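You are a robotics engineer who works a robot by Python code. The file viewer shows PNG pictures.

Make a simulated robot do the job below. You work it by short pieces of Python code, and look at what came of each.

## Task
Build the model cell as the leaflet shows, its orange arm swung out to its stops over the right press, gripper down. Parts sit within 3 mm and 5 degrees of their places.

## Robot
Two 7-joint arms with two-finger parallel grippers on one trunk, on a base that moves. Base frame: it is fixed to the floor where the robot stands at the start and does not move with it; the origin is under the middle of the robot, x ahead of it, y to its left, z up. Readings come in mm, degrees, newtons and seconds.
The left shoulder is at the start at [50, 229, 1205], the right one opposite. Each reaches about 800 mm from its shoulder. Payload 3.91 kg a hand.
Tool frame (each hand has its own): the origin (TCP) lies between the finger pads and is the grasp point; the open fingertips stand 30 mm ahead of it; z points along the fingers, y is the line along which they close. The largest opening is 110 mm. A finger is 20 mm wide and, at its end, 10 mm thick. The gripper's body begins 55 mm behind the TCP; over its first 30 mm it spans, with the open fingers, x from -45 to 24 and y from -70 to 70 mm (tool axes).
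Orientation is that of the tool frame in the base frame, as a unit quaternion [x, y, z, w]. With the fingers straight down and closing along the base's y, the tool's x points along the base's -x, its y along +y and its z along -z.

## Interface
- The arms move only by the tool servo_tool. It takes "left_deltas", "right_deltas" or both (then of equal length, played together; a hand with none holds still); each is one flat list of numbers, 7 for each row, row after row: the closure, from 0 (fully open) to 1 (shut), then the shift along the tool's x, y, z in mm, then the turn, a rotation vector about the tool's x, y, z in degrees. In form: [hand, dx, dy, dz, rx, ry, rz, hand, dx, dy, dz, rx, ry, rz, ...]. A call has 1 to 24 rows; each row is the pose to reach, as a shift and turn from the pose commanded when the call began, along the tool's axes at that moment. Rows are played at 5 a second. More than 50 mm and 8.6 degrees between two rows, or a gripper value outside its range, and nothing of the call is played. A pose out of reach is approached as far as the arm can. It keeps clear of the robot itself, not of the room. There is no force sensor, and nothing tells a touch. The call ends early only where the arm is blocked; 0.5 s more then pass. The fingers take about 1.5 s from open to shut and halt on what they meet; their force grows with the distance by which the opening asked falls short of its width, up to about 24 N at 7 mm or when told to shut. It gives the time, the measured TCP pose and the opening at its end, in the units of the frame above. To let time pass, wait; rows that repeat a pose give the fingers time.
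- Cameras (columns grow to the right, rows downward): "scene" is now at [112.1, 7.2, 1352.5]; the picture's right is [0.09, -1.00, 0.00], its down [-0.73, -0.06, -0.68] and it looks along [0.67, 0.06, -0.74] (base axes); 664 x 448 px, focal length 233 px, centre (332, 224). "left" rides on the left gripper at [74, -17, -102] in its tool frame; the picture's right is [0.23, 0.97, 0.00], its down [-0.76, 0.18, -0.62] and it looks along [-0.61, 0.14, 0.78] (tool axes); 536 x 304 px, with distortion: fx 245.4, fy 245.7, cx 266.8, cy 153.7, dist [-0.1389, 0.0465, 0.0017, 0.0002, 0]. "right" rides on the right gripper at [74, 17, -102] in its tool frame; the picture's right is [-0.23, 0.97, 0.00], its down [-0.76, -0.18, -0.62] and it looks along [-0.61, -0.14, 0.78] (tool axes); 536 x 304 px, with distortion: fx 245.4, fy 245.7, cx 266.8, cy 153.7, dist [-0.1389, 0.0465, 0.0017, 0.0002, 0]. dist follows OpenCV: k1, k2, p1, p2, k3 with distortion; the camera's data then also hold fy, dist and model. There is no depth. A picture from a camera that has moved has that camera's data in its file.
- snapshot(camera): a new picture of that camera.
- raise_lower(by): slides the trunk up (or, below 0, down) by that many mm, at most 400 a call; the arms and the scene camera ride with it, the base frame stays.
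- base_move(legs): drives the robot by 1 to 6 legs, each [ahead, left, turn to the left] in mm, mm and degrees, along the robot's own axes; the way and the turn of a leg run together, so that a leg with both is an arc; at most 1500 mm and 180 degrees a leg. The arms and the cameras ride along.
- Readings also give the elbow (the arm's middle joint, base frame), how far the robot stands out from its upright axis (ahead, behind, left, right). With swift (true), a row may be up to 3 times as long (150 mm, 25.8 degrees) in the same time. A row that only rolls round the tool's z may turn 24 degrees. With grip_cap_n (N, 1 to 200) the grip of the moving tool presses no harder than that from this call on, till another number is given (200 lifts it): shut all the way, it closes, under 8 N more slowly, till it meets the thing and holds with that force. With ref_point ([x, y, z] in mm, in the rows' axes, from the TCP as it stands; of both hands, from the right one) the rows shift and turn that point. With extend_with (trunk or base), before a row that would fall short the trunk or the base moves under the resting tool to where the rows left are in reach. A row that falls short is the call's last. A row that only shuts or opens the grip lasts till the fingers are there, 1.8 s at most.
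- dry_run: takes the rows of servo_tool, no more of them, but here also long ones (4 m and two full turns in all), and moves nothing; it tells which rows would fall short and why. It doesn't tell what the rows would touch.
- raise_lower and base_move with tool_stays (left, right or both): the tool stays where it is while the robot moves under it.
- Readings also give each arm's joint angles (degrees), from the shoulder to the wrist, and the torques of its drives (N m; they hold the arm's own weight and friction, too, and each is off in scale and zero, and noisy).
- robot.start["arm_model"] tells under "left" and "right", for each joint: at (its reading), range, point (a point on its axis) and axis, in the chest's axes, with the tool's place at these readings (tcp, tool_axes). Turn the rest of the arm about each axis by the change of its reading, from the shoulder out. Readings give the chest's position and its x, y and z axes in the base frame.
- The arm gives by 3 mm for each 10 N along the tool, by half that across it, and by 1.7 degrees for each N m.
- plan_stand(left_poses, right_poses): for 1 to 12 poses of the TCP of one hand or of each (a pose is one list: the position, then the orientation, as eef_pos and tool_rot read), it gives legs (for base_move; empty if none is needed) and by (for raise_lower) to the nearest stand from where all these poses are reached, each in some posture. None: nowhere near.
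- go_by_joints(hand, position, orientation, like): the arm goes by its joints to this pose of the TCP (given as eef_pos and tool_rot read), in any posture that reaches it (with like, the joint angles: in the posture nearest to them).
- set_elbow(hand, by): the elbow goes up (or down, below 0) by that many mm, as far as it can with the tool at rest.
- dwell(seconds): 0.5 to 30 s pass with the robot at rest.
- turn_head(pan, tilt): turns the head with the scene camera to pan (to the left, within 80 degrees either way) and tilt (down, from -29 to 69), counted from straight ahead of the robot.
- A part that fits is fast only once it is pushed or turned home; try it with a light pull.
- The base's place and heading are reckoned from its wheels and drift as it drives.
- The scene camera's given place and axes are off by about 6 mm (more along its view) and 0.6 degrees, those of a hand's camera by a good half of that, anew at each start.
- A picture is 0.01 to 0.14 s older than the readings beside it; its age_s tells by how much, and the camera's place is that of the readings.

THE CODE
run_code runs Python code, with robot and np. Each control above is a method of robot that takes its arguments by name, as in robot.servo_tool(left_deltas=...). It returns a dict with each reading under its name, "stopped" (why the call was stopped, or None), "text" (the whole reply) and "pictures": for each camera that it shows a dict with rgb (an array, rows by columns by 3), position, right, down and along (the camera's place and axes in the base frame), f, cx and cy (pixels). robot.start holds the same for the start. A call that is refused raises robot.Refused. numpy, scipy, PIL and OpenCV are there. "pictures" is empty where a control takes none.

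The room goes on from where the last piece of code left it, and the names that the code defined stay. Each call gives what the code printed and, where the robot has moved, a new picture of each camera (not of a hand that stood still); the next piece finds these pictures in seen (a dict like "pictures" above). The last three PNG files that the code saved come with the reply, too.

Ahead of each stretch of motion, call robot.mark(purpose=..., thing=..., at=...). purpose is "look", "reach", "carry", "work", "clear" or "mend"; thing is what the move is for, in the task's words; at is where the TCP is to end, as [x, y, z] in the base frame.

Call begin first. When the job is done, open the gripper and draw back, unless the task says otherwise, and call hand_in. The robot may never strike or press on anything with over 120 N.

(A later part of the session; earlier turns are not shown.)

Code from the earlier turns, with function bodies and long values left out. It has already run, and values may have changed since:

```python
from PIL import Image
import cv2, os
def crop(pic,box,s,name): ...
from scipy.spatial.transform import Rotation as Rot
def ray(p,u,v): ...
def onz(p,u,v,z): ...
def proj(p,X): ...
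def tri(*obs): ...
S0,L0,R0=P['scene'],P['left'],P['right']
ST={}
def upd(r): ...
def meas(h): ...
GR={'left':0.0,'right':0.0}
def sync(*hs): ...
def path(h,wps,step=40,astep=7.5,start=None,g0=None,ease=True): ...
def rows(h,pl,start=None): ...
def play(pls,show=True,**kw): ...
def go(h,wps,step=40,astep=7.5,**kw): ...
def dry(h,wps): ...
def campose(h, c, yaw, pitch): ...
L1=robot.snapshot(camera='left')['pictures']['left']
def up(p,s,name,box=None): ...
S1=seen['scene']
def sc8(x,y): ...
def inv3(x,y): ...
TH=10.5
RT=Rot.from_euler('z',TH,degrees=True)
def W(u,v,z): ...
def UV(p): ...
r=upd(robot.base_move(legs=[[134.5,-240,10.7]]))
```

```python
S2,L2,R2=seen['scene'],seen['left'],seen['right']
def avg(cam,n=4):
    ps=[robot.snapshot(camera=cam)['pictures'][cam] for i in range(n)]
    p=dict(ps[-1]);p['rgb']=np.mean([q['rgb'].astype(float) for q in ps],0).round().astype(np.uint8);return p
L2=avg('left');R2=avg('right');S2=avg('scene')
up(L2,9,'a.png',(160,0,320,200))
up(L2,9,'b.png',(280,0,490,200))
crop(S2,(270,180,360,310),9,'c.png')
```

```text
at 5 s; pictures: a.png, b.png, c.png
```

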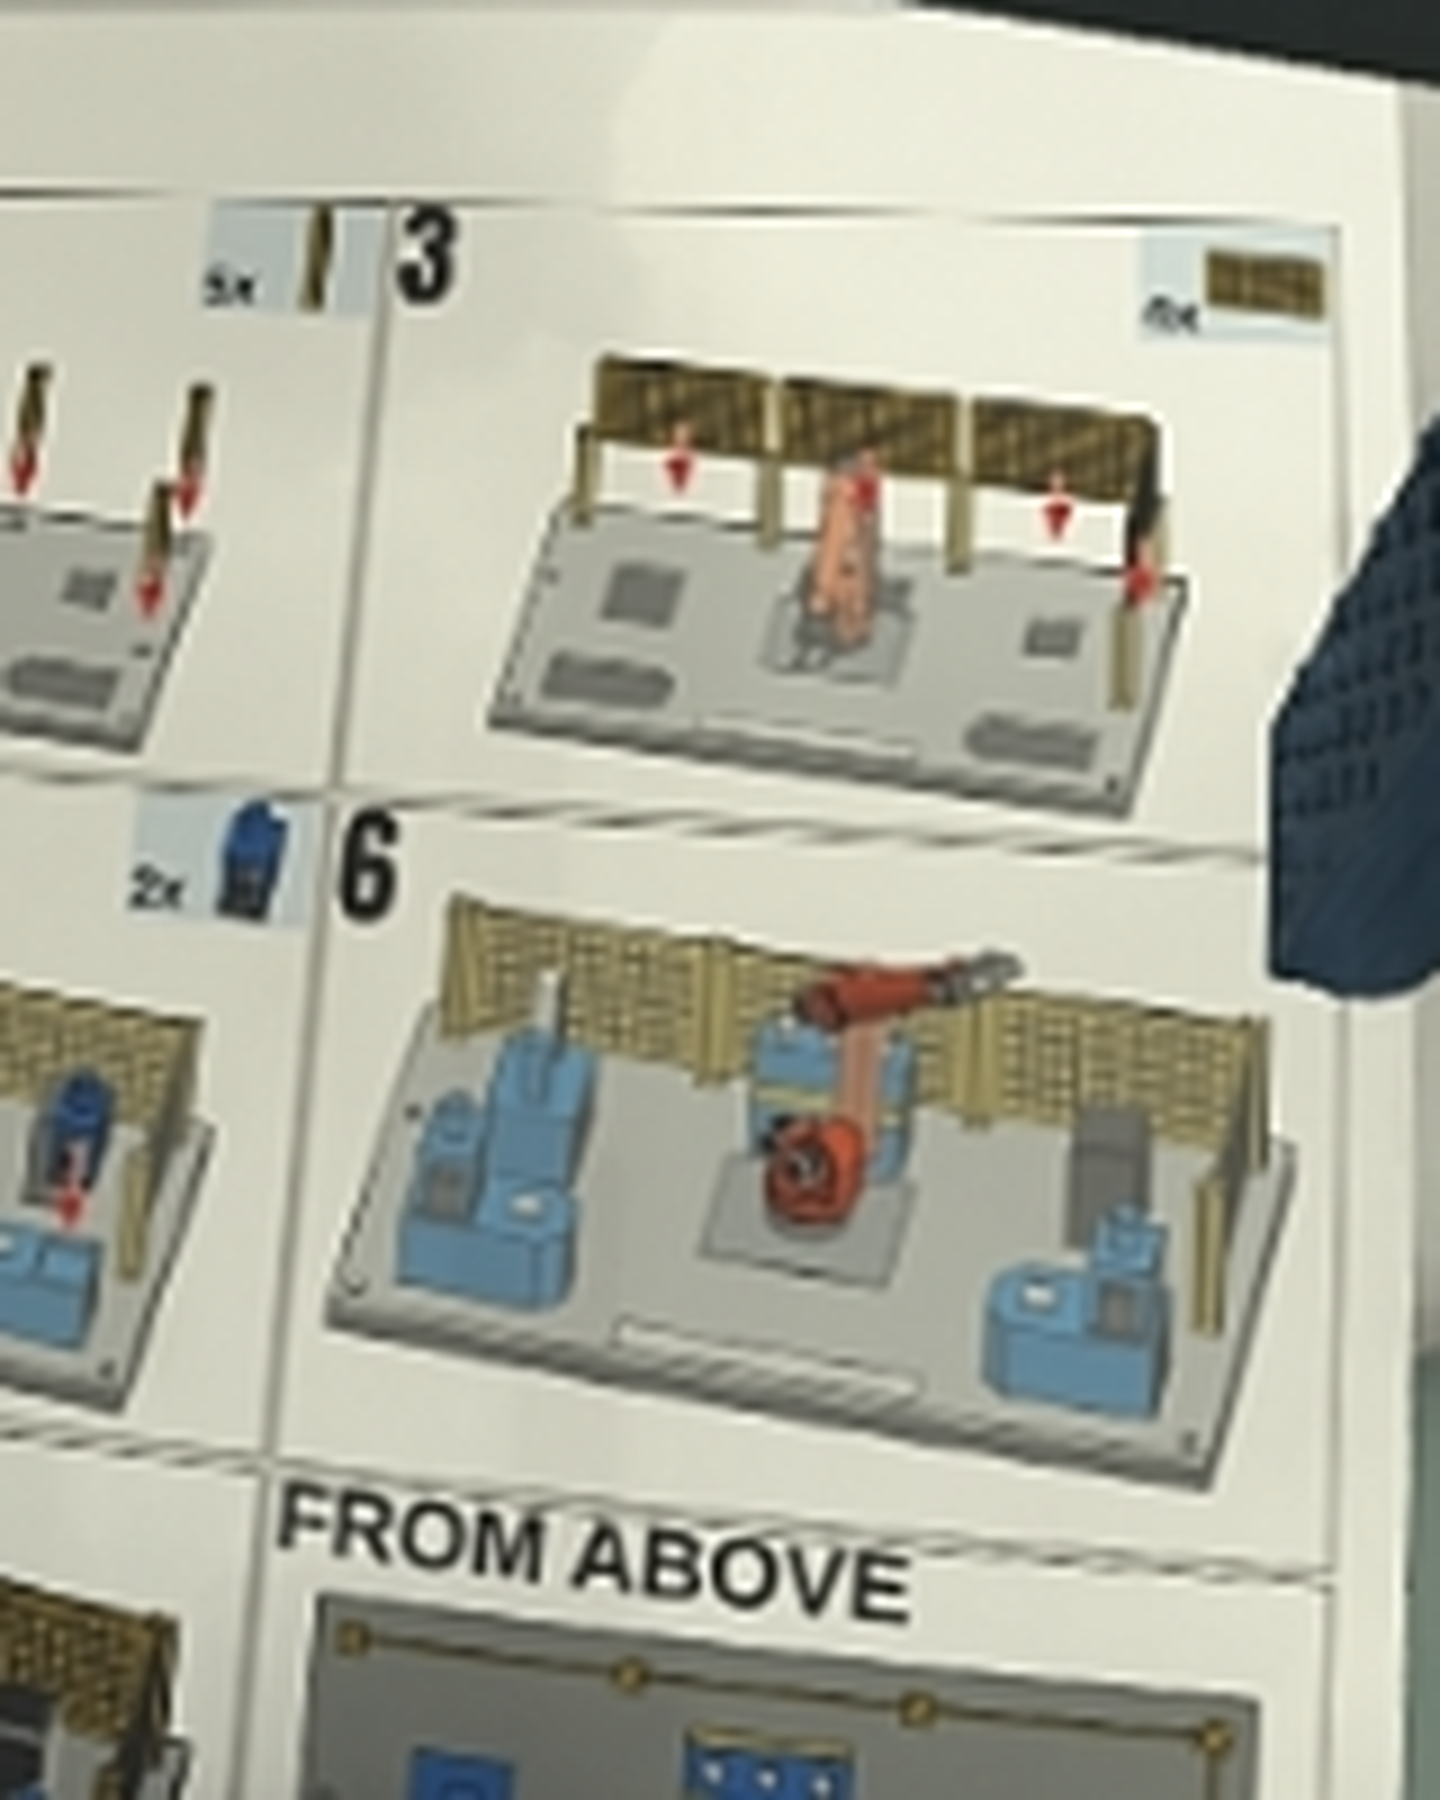

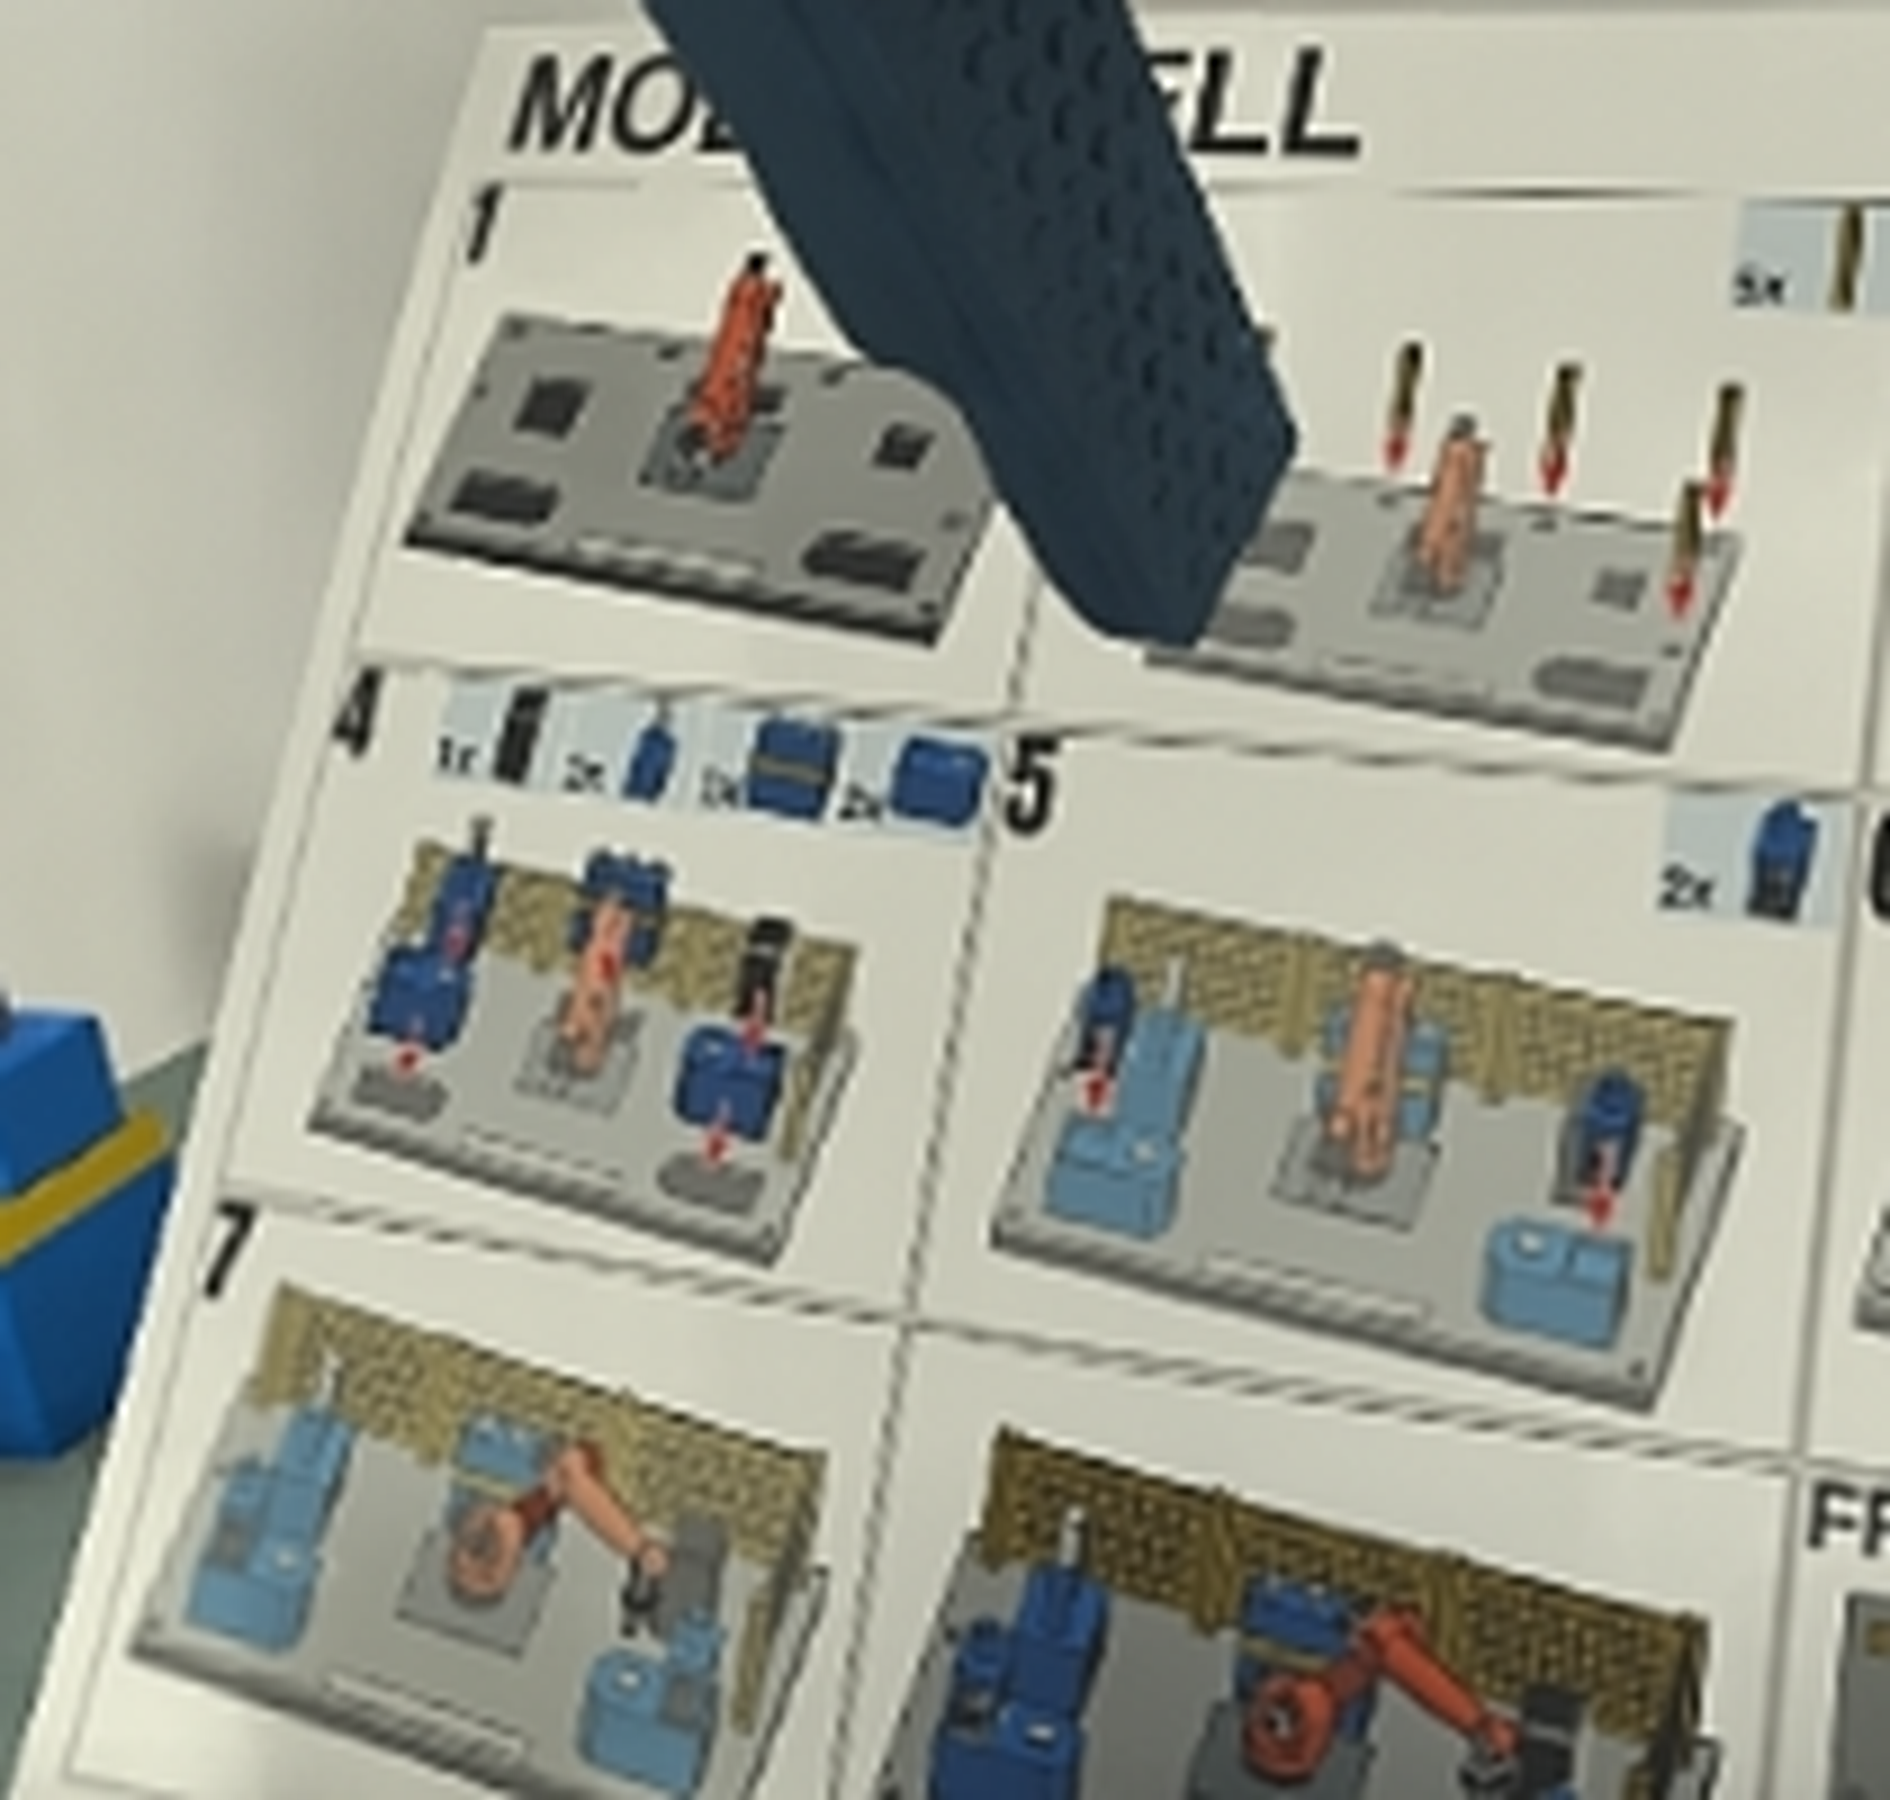

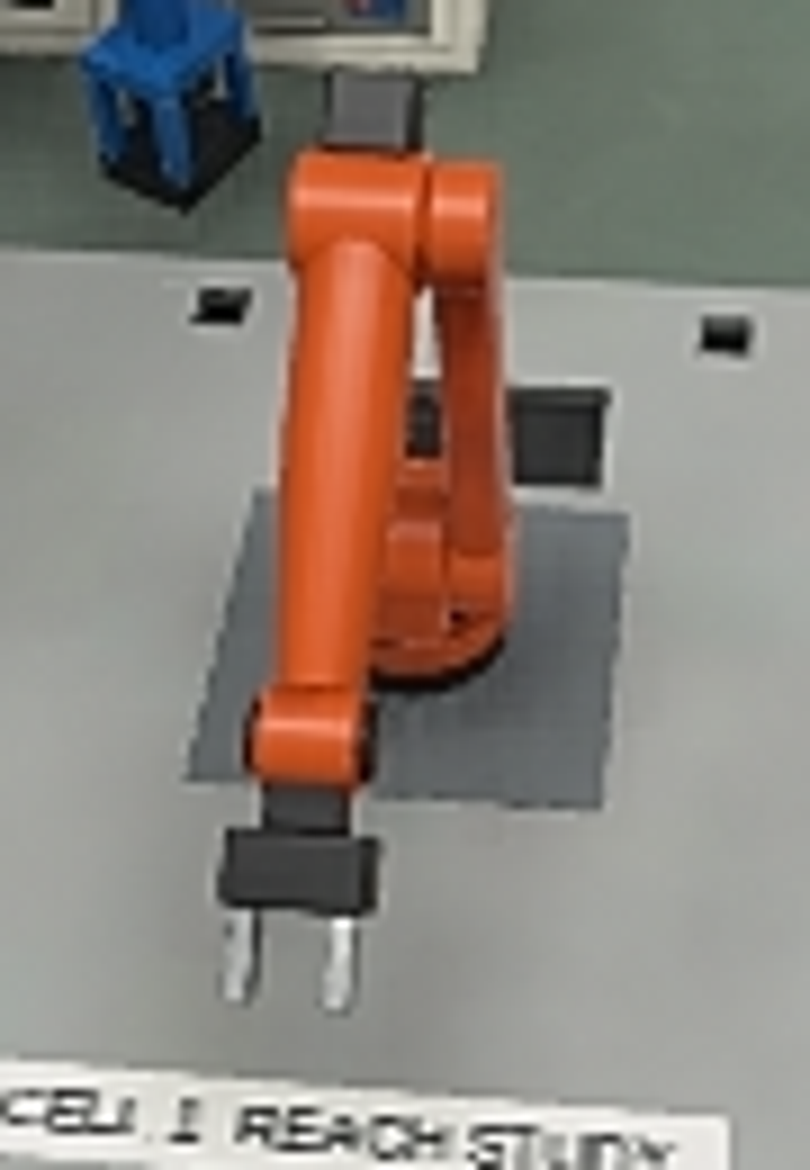

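```python
pB,rB=campose('left',W(735,-5,1045),TH,24)
print(UV(pB))
dry('left',[(pB,rB,0)])
robot.mark(purpose='look',thing='leaflet',at=pB.tolist())
r=go('left',[(pB,rB,0)],step=30,astep=5)
L3=avg('left')
up(L3,7,'a.png',(70,0,290,170))
up(L3,7,'b.png',(260,0,520,190))
```

```text
[848.83  -5.15 989.09]
left hand would fall short: row 1 (row 1: joint 7 at its end (1 is at the shoulder); short by 9.0 mm and 1.0 degrees; another posture of the arm reaches the last pose; with extend_with the robot looks for a place from which the rows are in reach)
left at [832.5 145.6 994.3] err [-3.1 -4.   5.2] ang 0.92 w 109.7 j [90.1, 19.2, -104.1, 36.3, -88.2, 55.1, -172.9] t 6.8
at 7 s; pictures: scene, left, a.png, b.png
```

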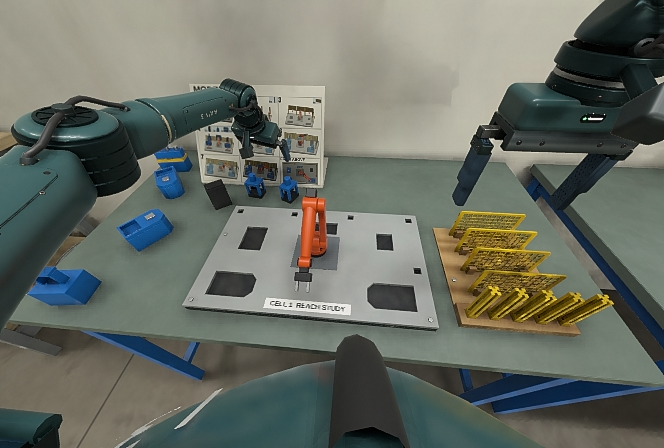

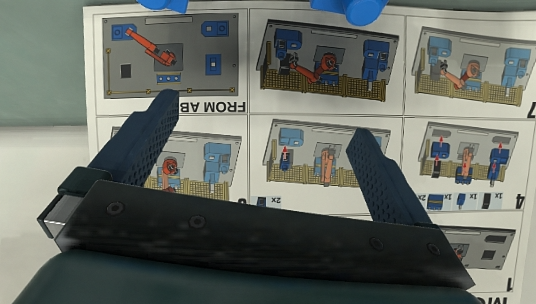

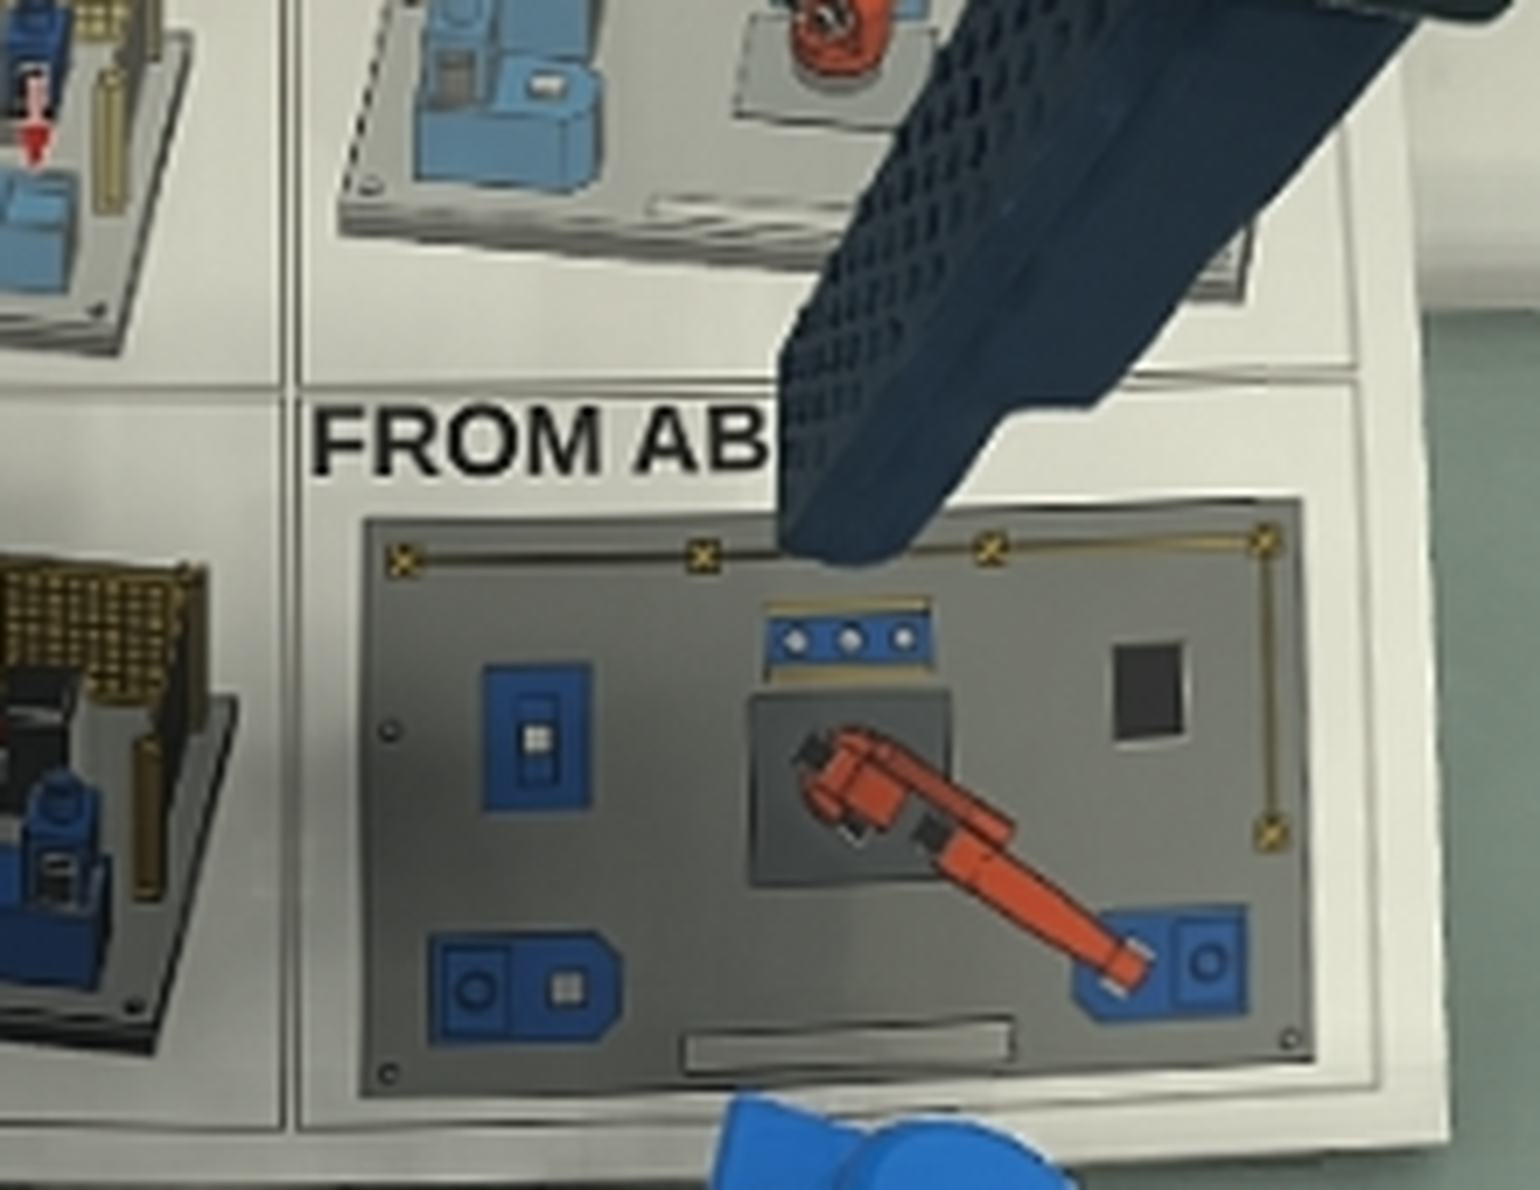

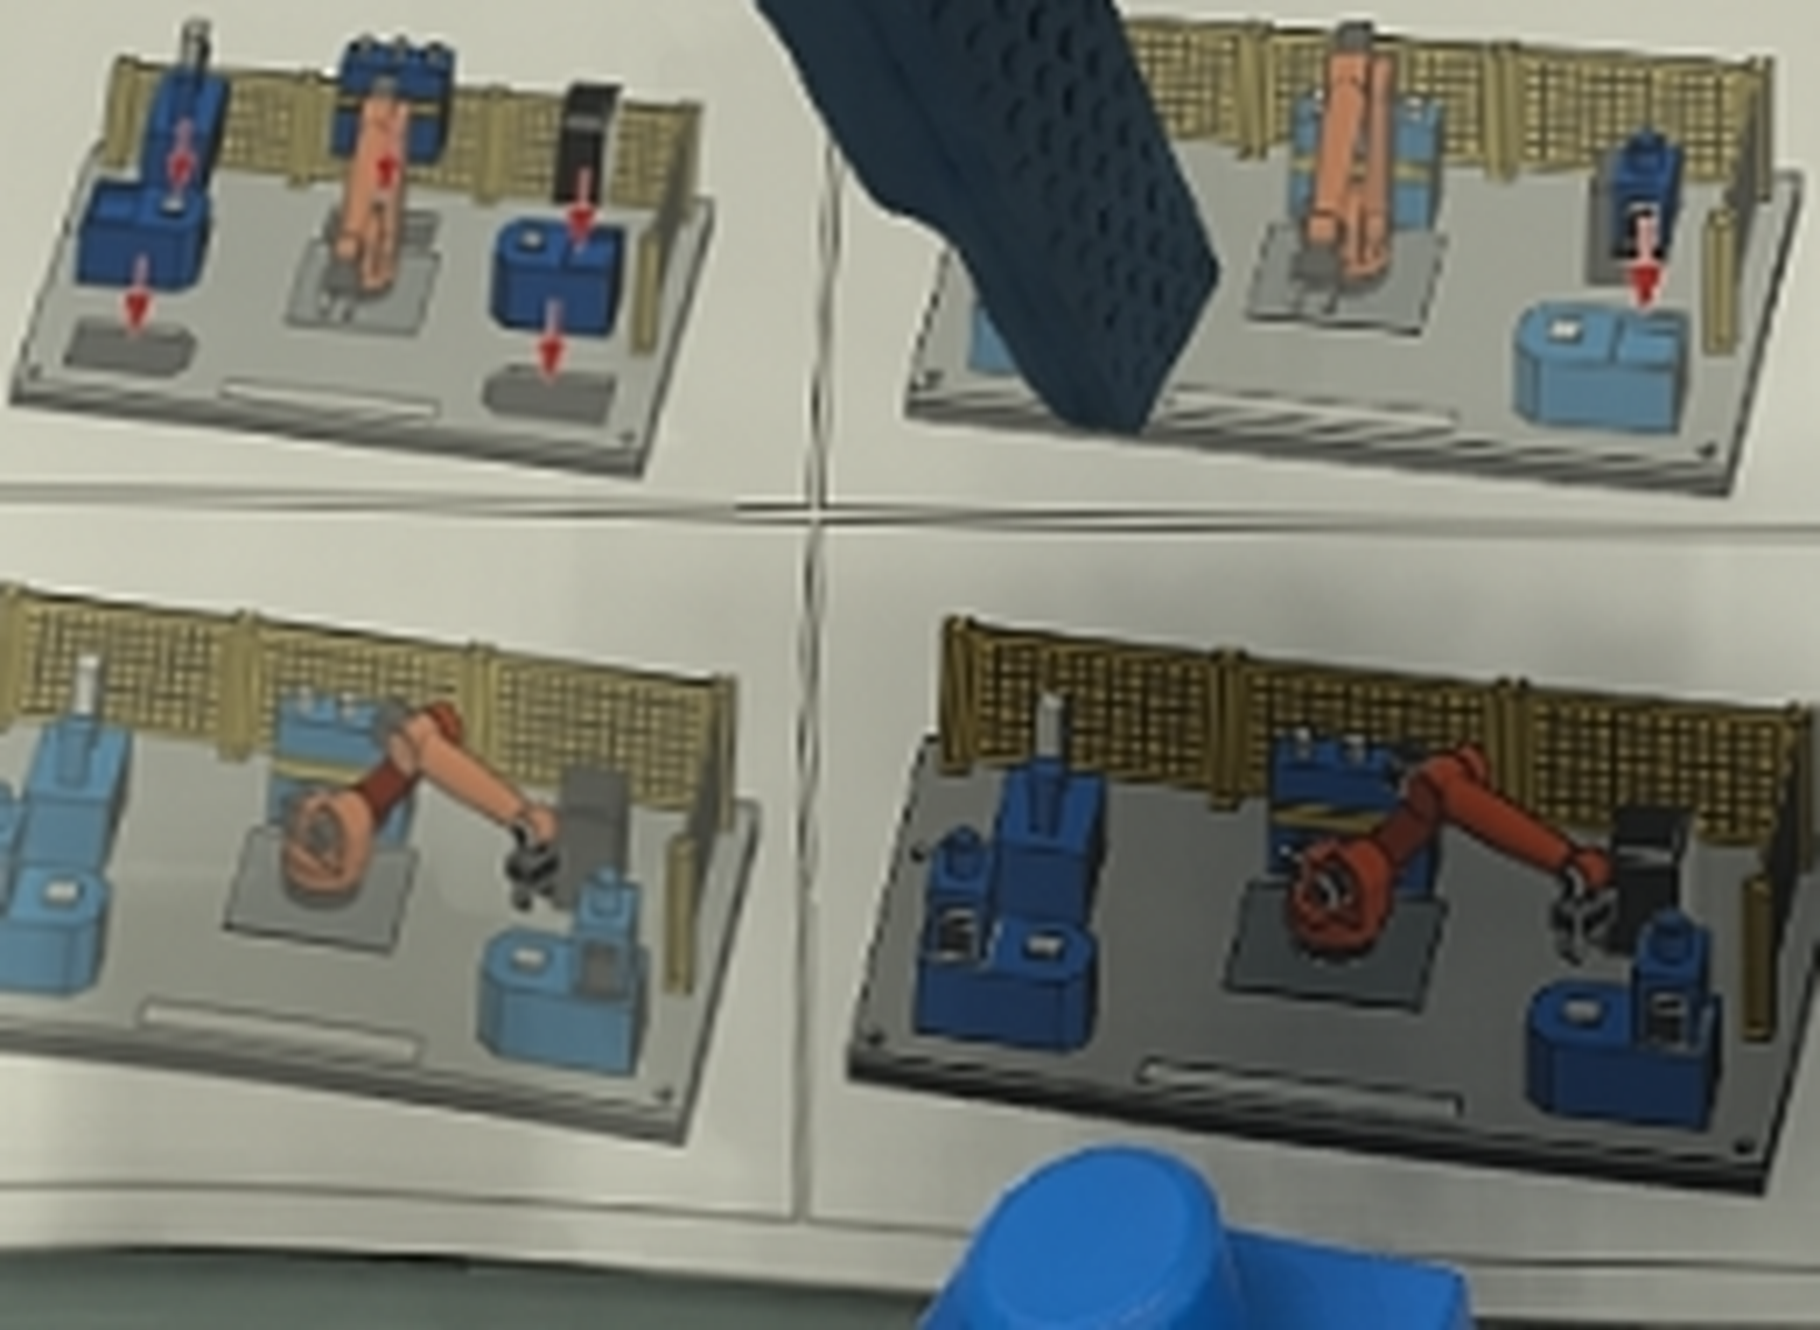

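```python
sync('left')
def dry(h,wps,quiet=False):
    r=robot.dry_run(**{h+'_deltas':rows(h,[(np.array(p,float),q,GR[h] if g is None else g) for p,q,g in wps])})
    ok='every row is in reach' in r['text']
    if not ok or not quiet: print(r['text'])
    return ok
def grid(p,box,s,name,pts=None,lines=None,step=10,gam=1.0):
    """enlarged crop with tick labels in original pixel coordinates"""
    from PIL import ImageDraw
    a=p['rgb']
    if gam!=1: a=(255*(a/255.)**gam).astype(np.uint8)
    im=Image.fromarray(a).crop(box);im=im.resize((int(im.width*s),int(im.height*s)),Image.BICUBIC)
    d=ImageDraw.Draw(im)
    f=lambda u,v:((u-box[0]+.5)*s,(v-box[1]+.5)*s)
    for u in range(-(-box[0]//step)*step,box[2],step):
        x,_=f(u,0);d.line([x,0,x,8],fill='red');d.text((x+2,8),str(u),fill='red')
    for v in range(-(-box[1]//step)*step,box[3],step):
        _,y=f(0,v);d.line([0,y,8,y],fill='red');d.text((10,y-5),str(v),fill='red')
    if pts is not None:
        for u,v in pts:
            x,y=f(u,v);d.ellipse([x-2,y-2,x+2,y+2],fill='red')
    for L in lines or []:
        col='red'
        if isinstance(L,tuple): L,col=L
        d.line([f(u,v) for u,v in L],fill=col,width=1)
    if name: im.save(name)
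    return im
grid(S2,(425,200,625,345),8,'a.png')
grid(R2,(70,0,330,180),6,'b.png')
grid(S2,(175,195,450,340),6,'c.png')
```

```text
at 7 s; pictures: a.png, b.png, c.png
```

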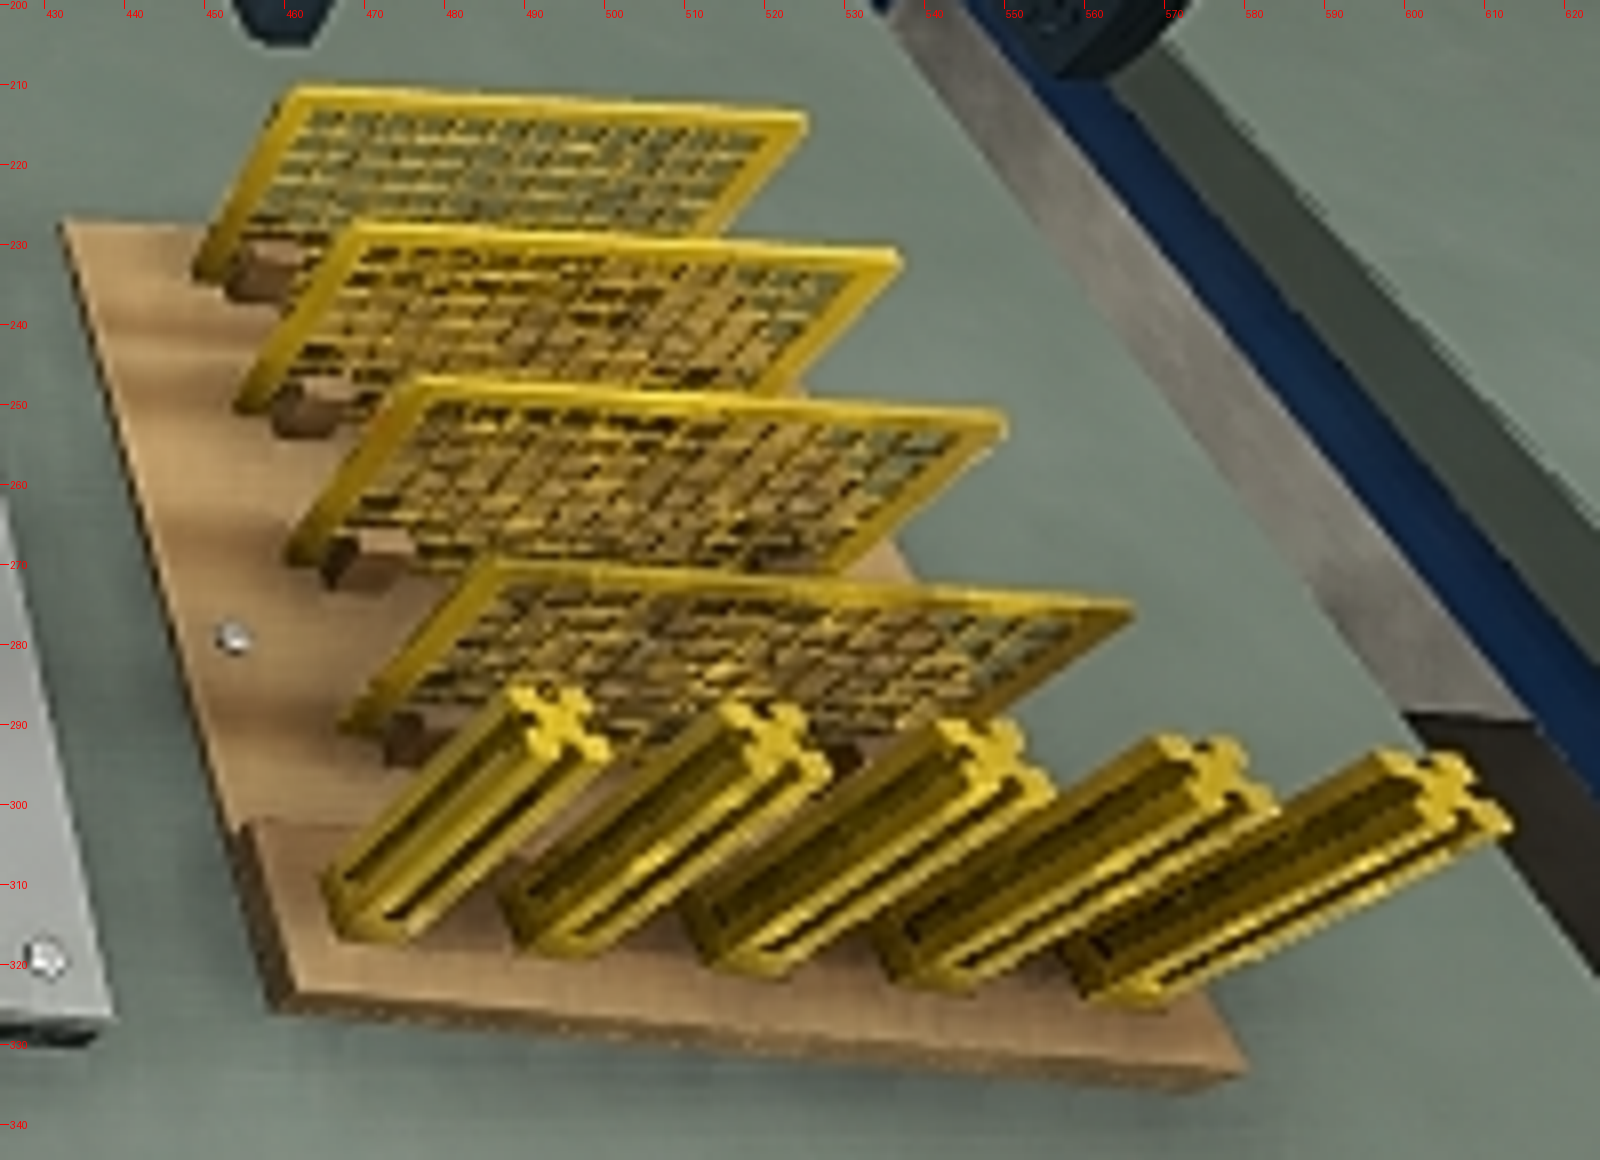

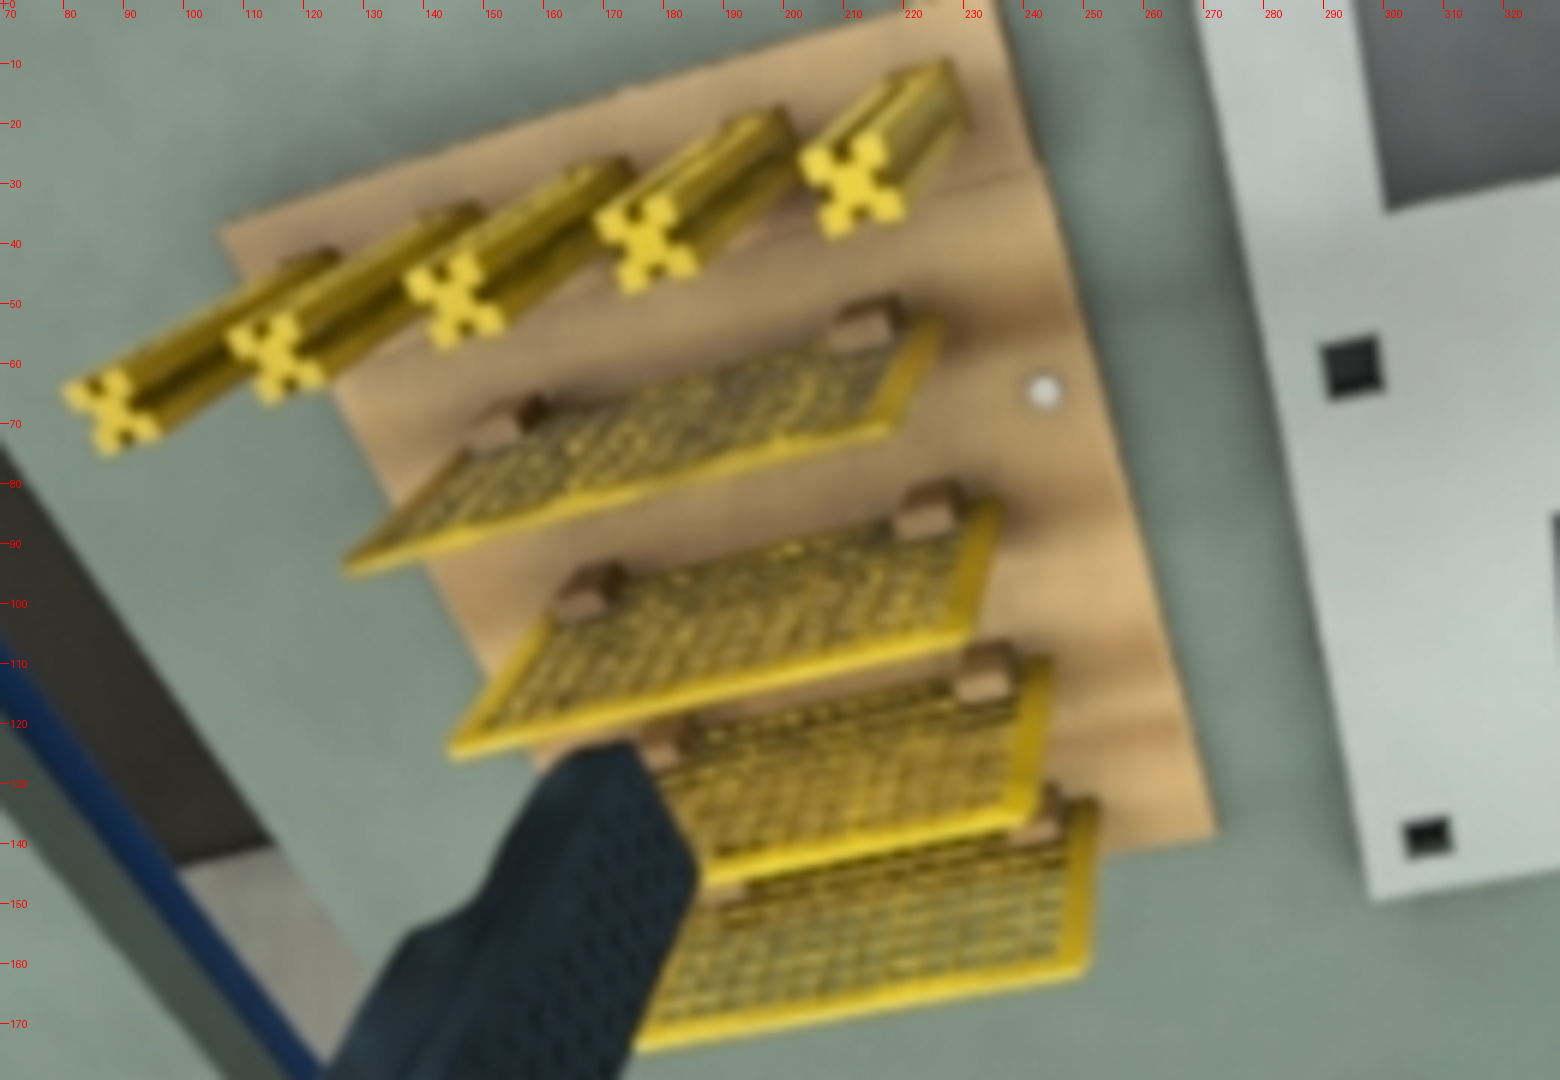

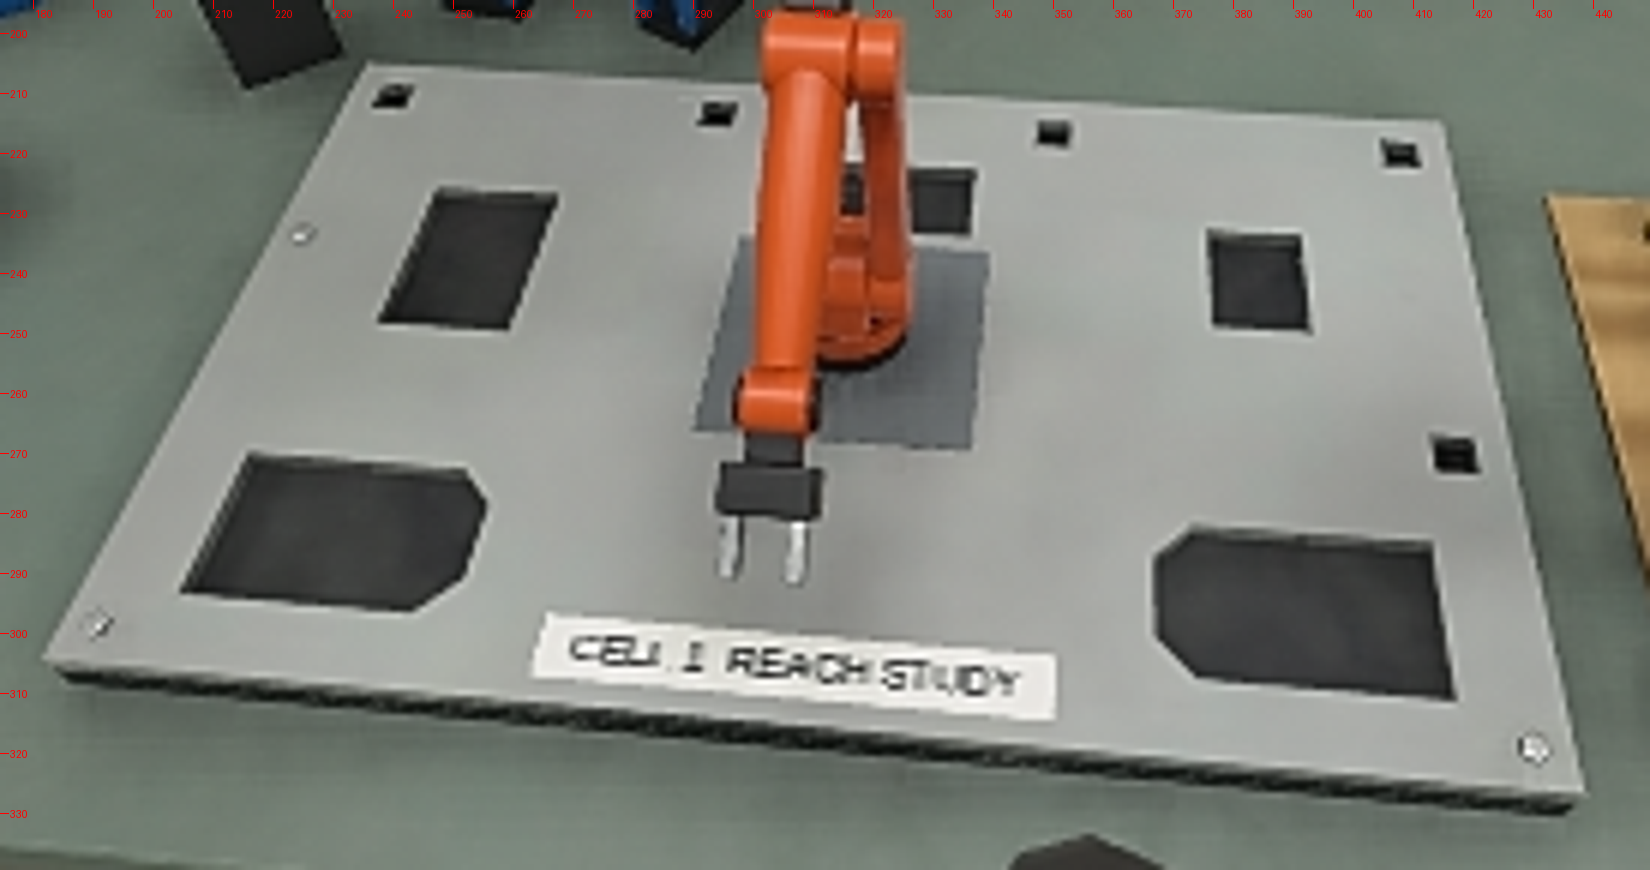

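```python
def rect(p,z,ur,vr,s=2,name=None,ticks=20,gam=1.0):
    from PIL import ImageDraw
    us=np.arange(ur[1],ur[0],-1/s);vs=np.arange(vr[1],vr[0],-1/s)
    V,U=np.meshgrid(vs,us);X=RT.apply(np.c_[U.ravel(),V.ravel(),np.full(U.size,z)])
    uv=proj(p,X).astype(np.float32).reshape(U.shape+(2,))
    a=cv2.remap(p['rgb'],uv[...,0],uv[...,1],cv2.INTER_CUBIC)
    if gam!=1: a=(255*(a/255.)**gam).astype(np.uint8)
    im=Image.fromarray(a);d=ImageDraw.Draw(im)
    for u in range(int(-(-ur[0]//ticks)*ticks),int(ur[1]),ticks):
        y=(ur[1]-u)*s;d.line([0,y,8,y],fill='red');d.text((10,y-5),str(u),fill='red')
    for v in range(int(-(-vr[0]//ticks)*ticks),int(vr[1]),ticks):
        x=(vr[1]-v)*s;d.line([x,0,x,8],fill='red');d.text((x+2,8),str(v),fill='red')
    if name: im.save(name)
    return im
rect(S2,865,(390,760),(-470,120),2.5,'a.png')
rect(L0,865,(390,760),(-470,120),2.5,'b.png')
rect(R2,865,(390,760),(-470,120),2.5,'c.png')
```

```text
at 7 s; pictures: a.png, b.png, c.png
```

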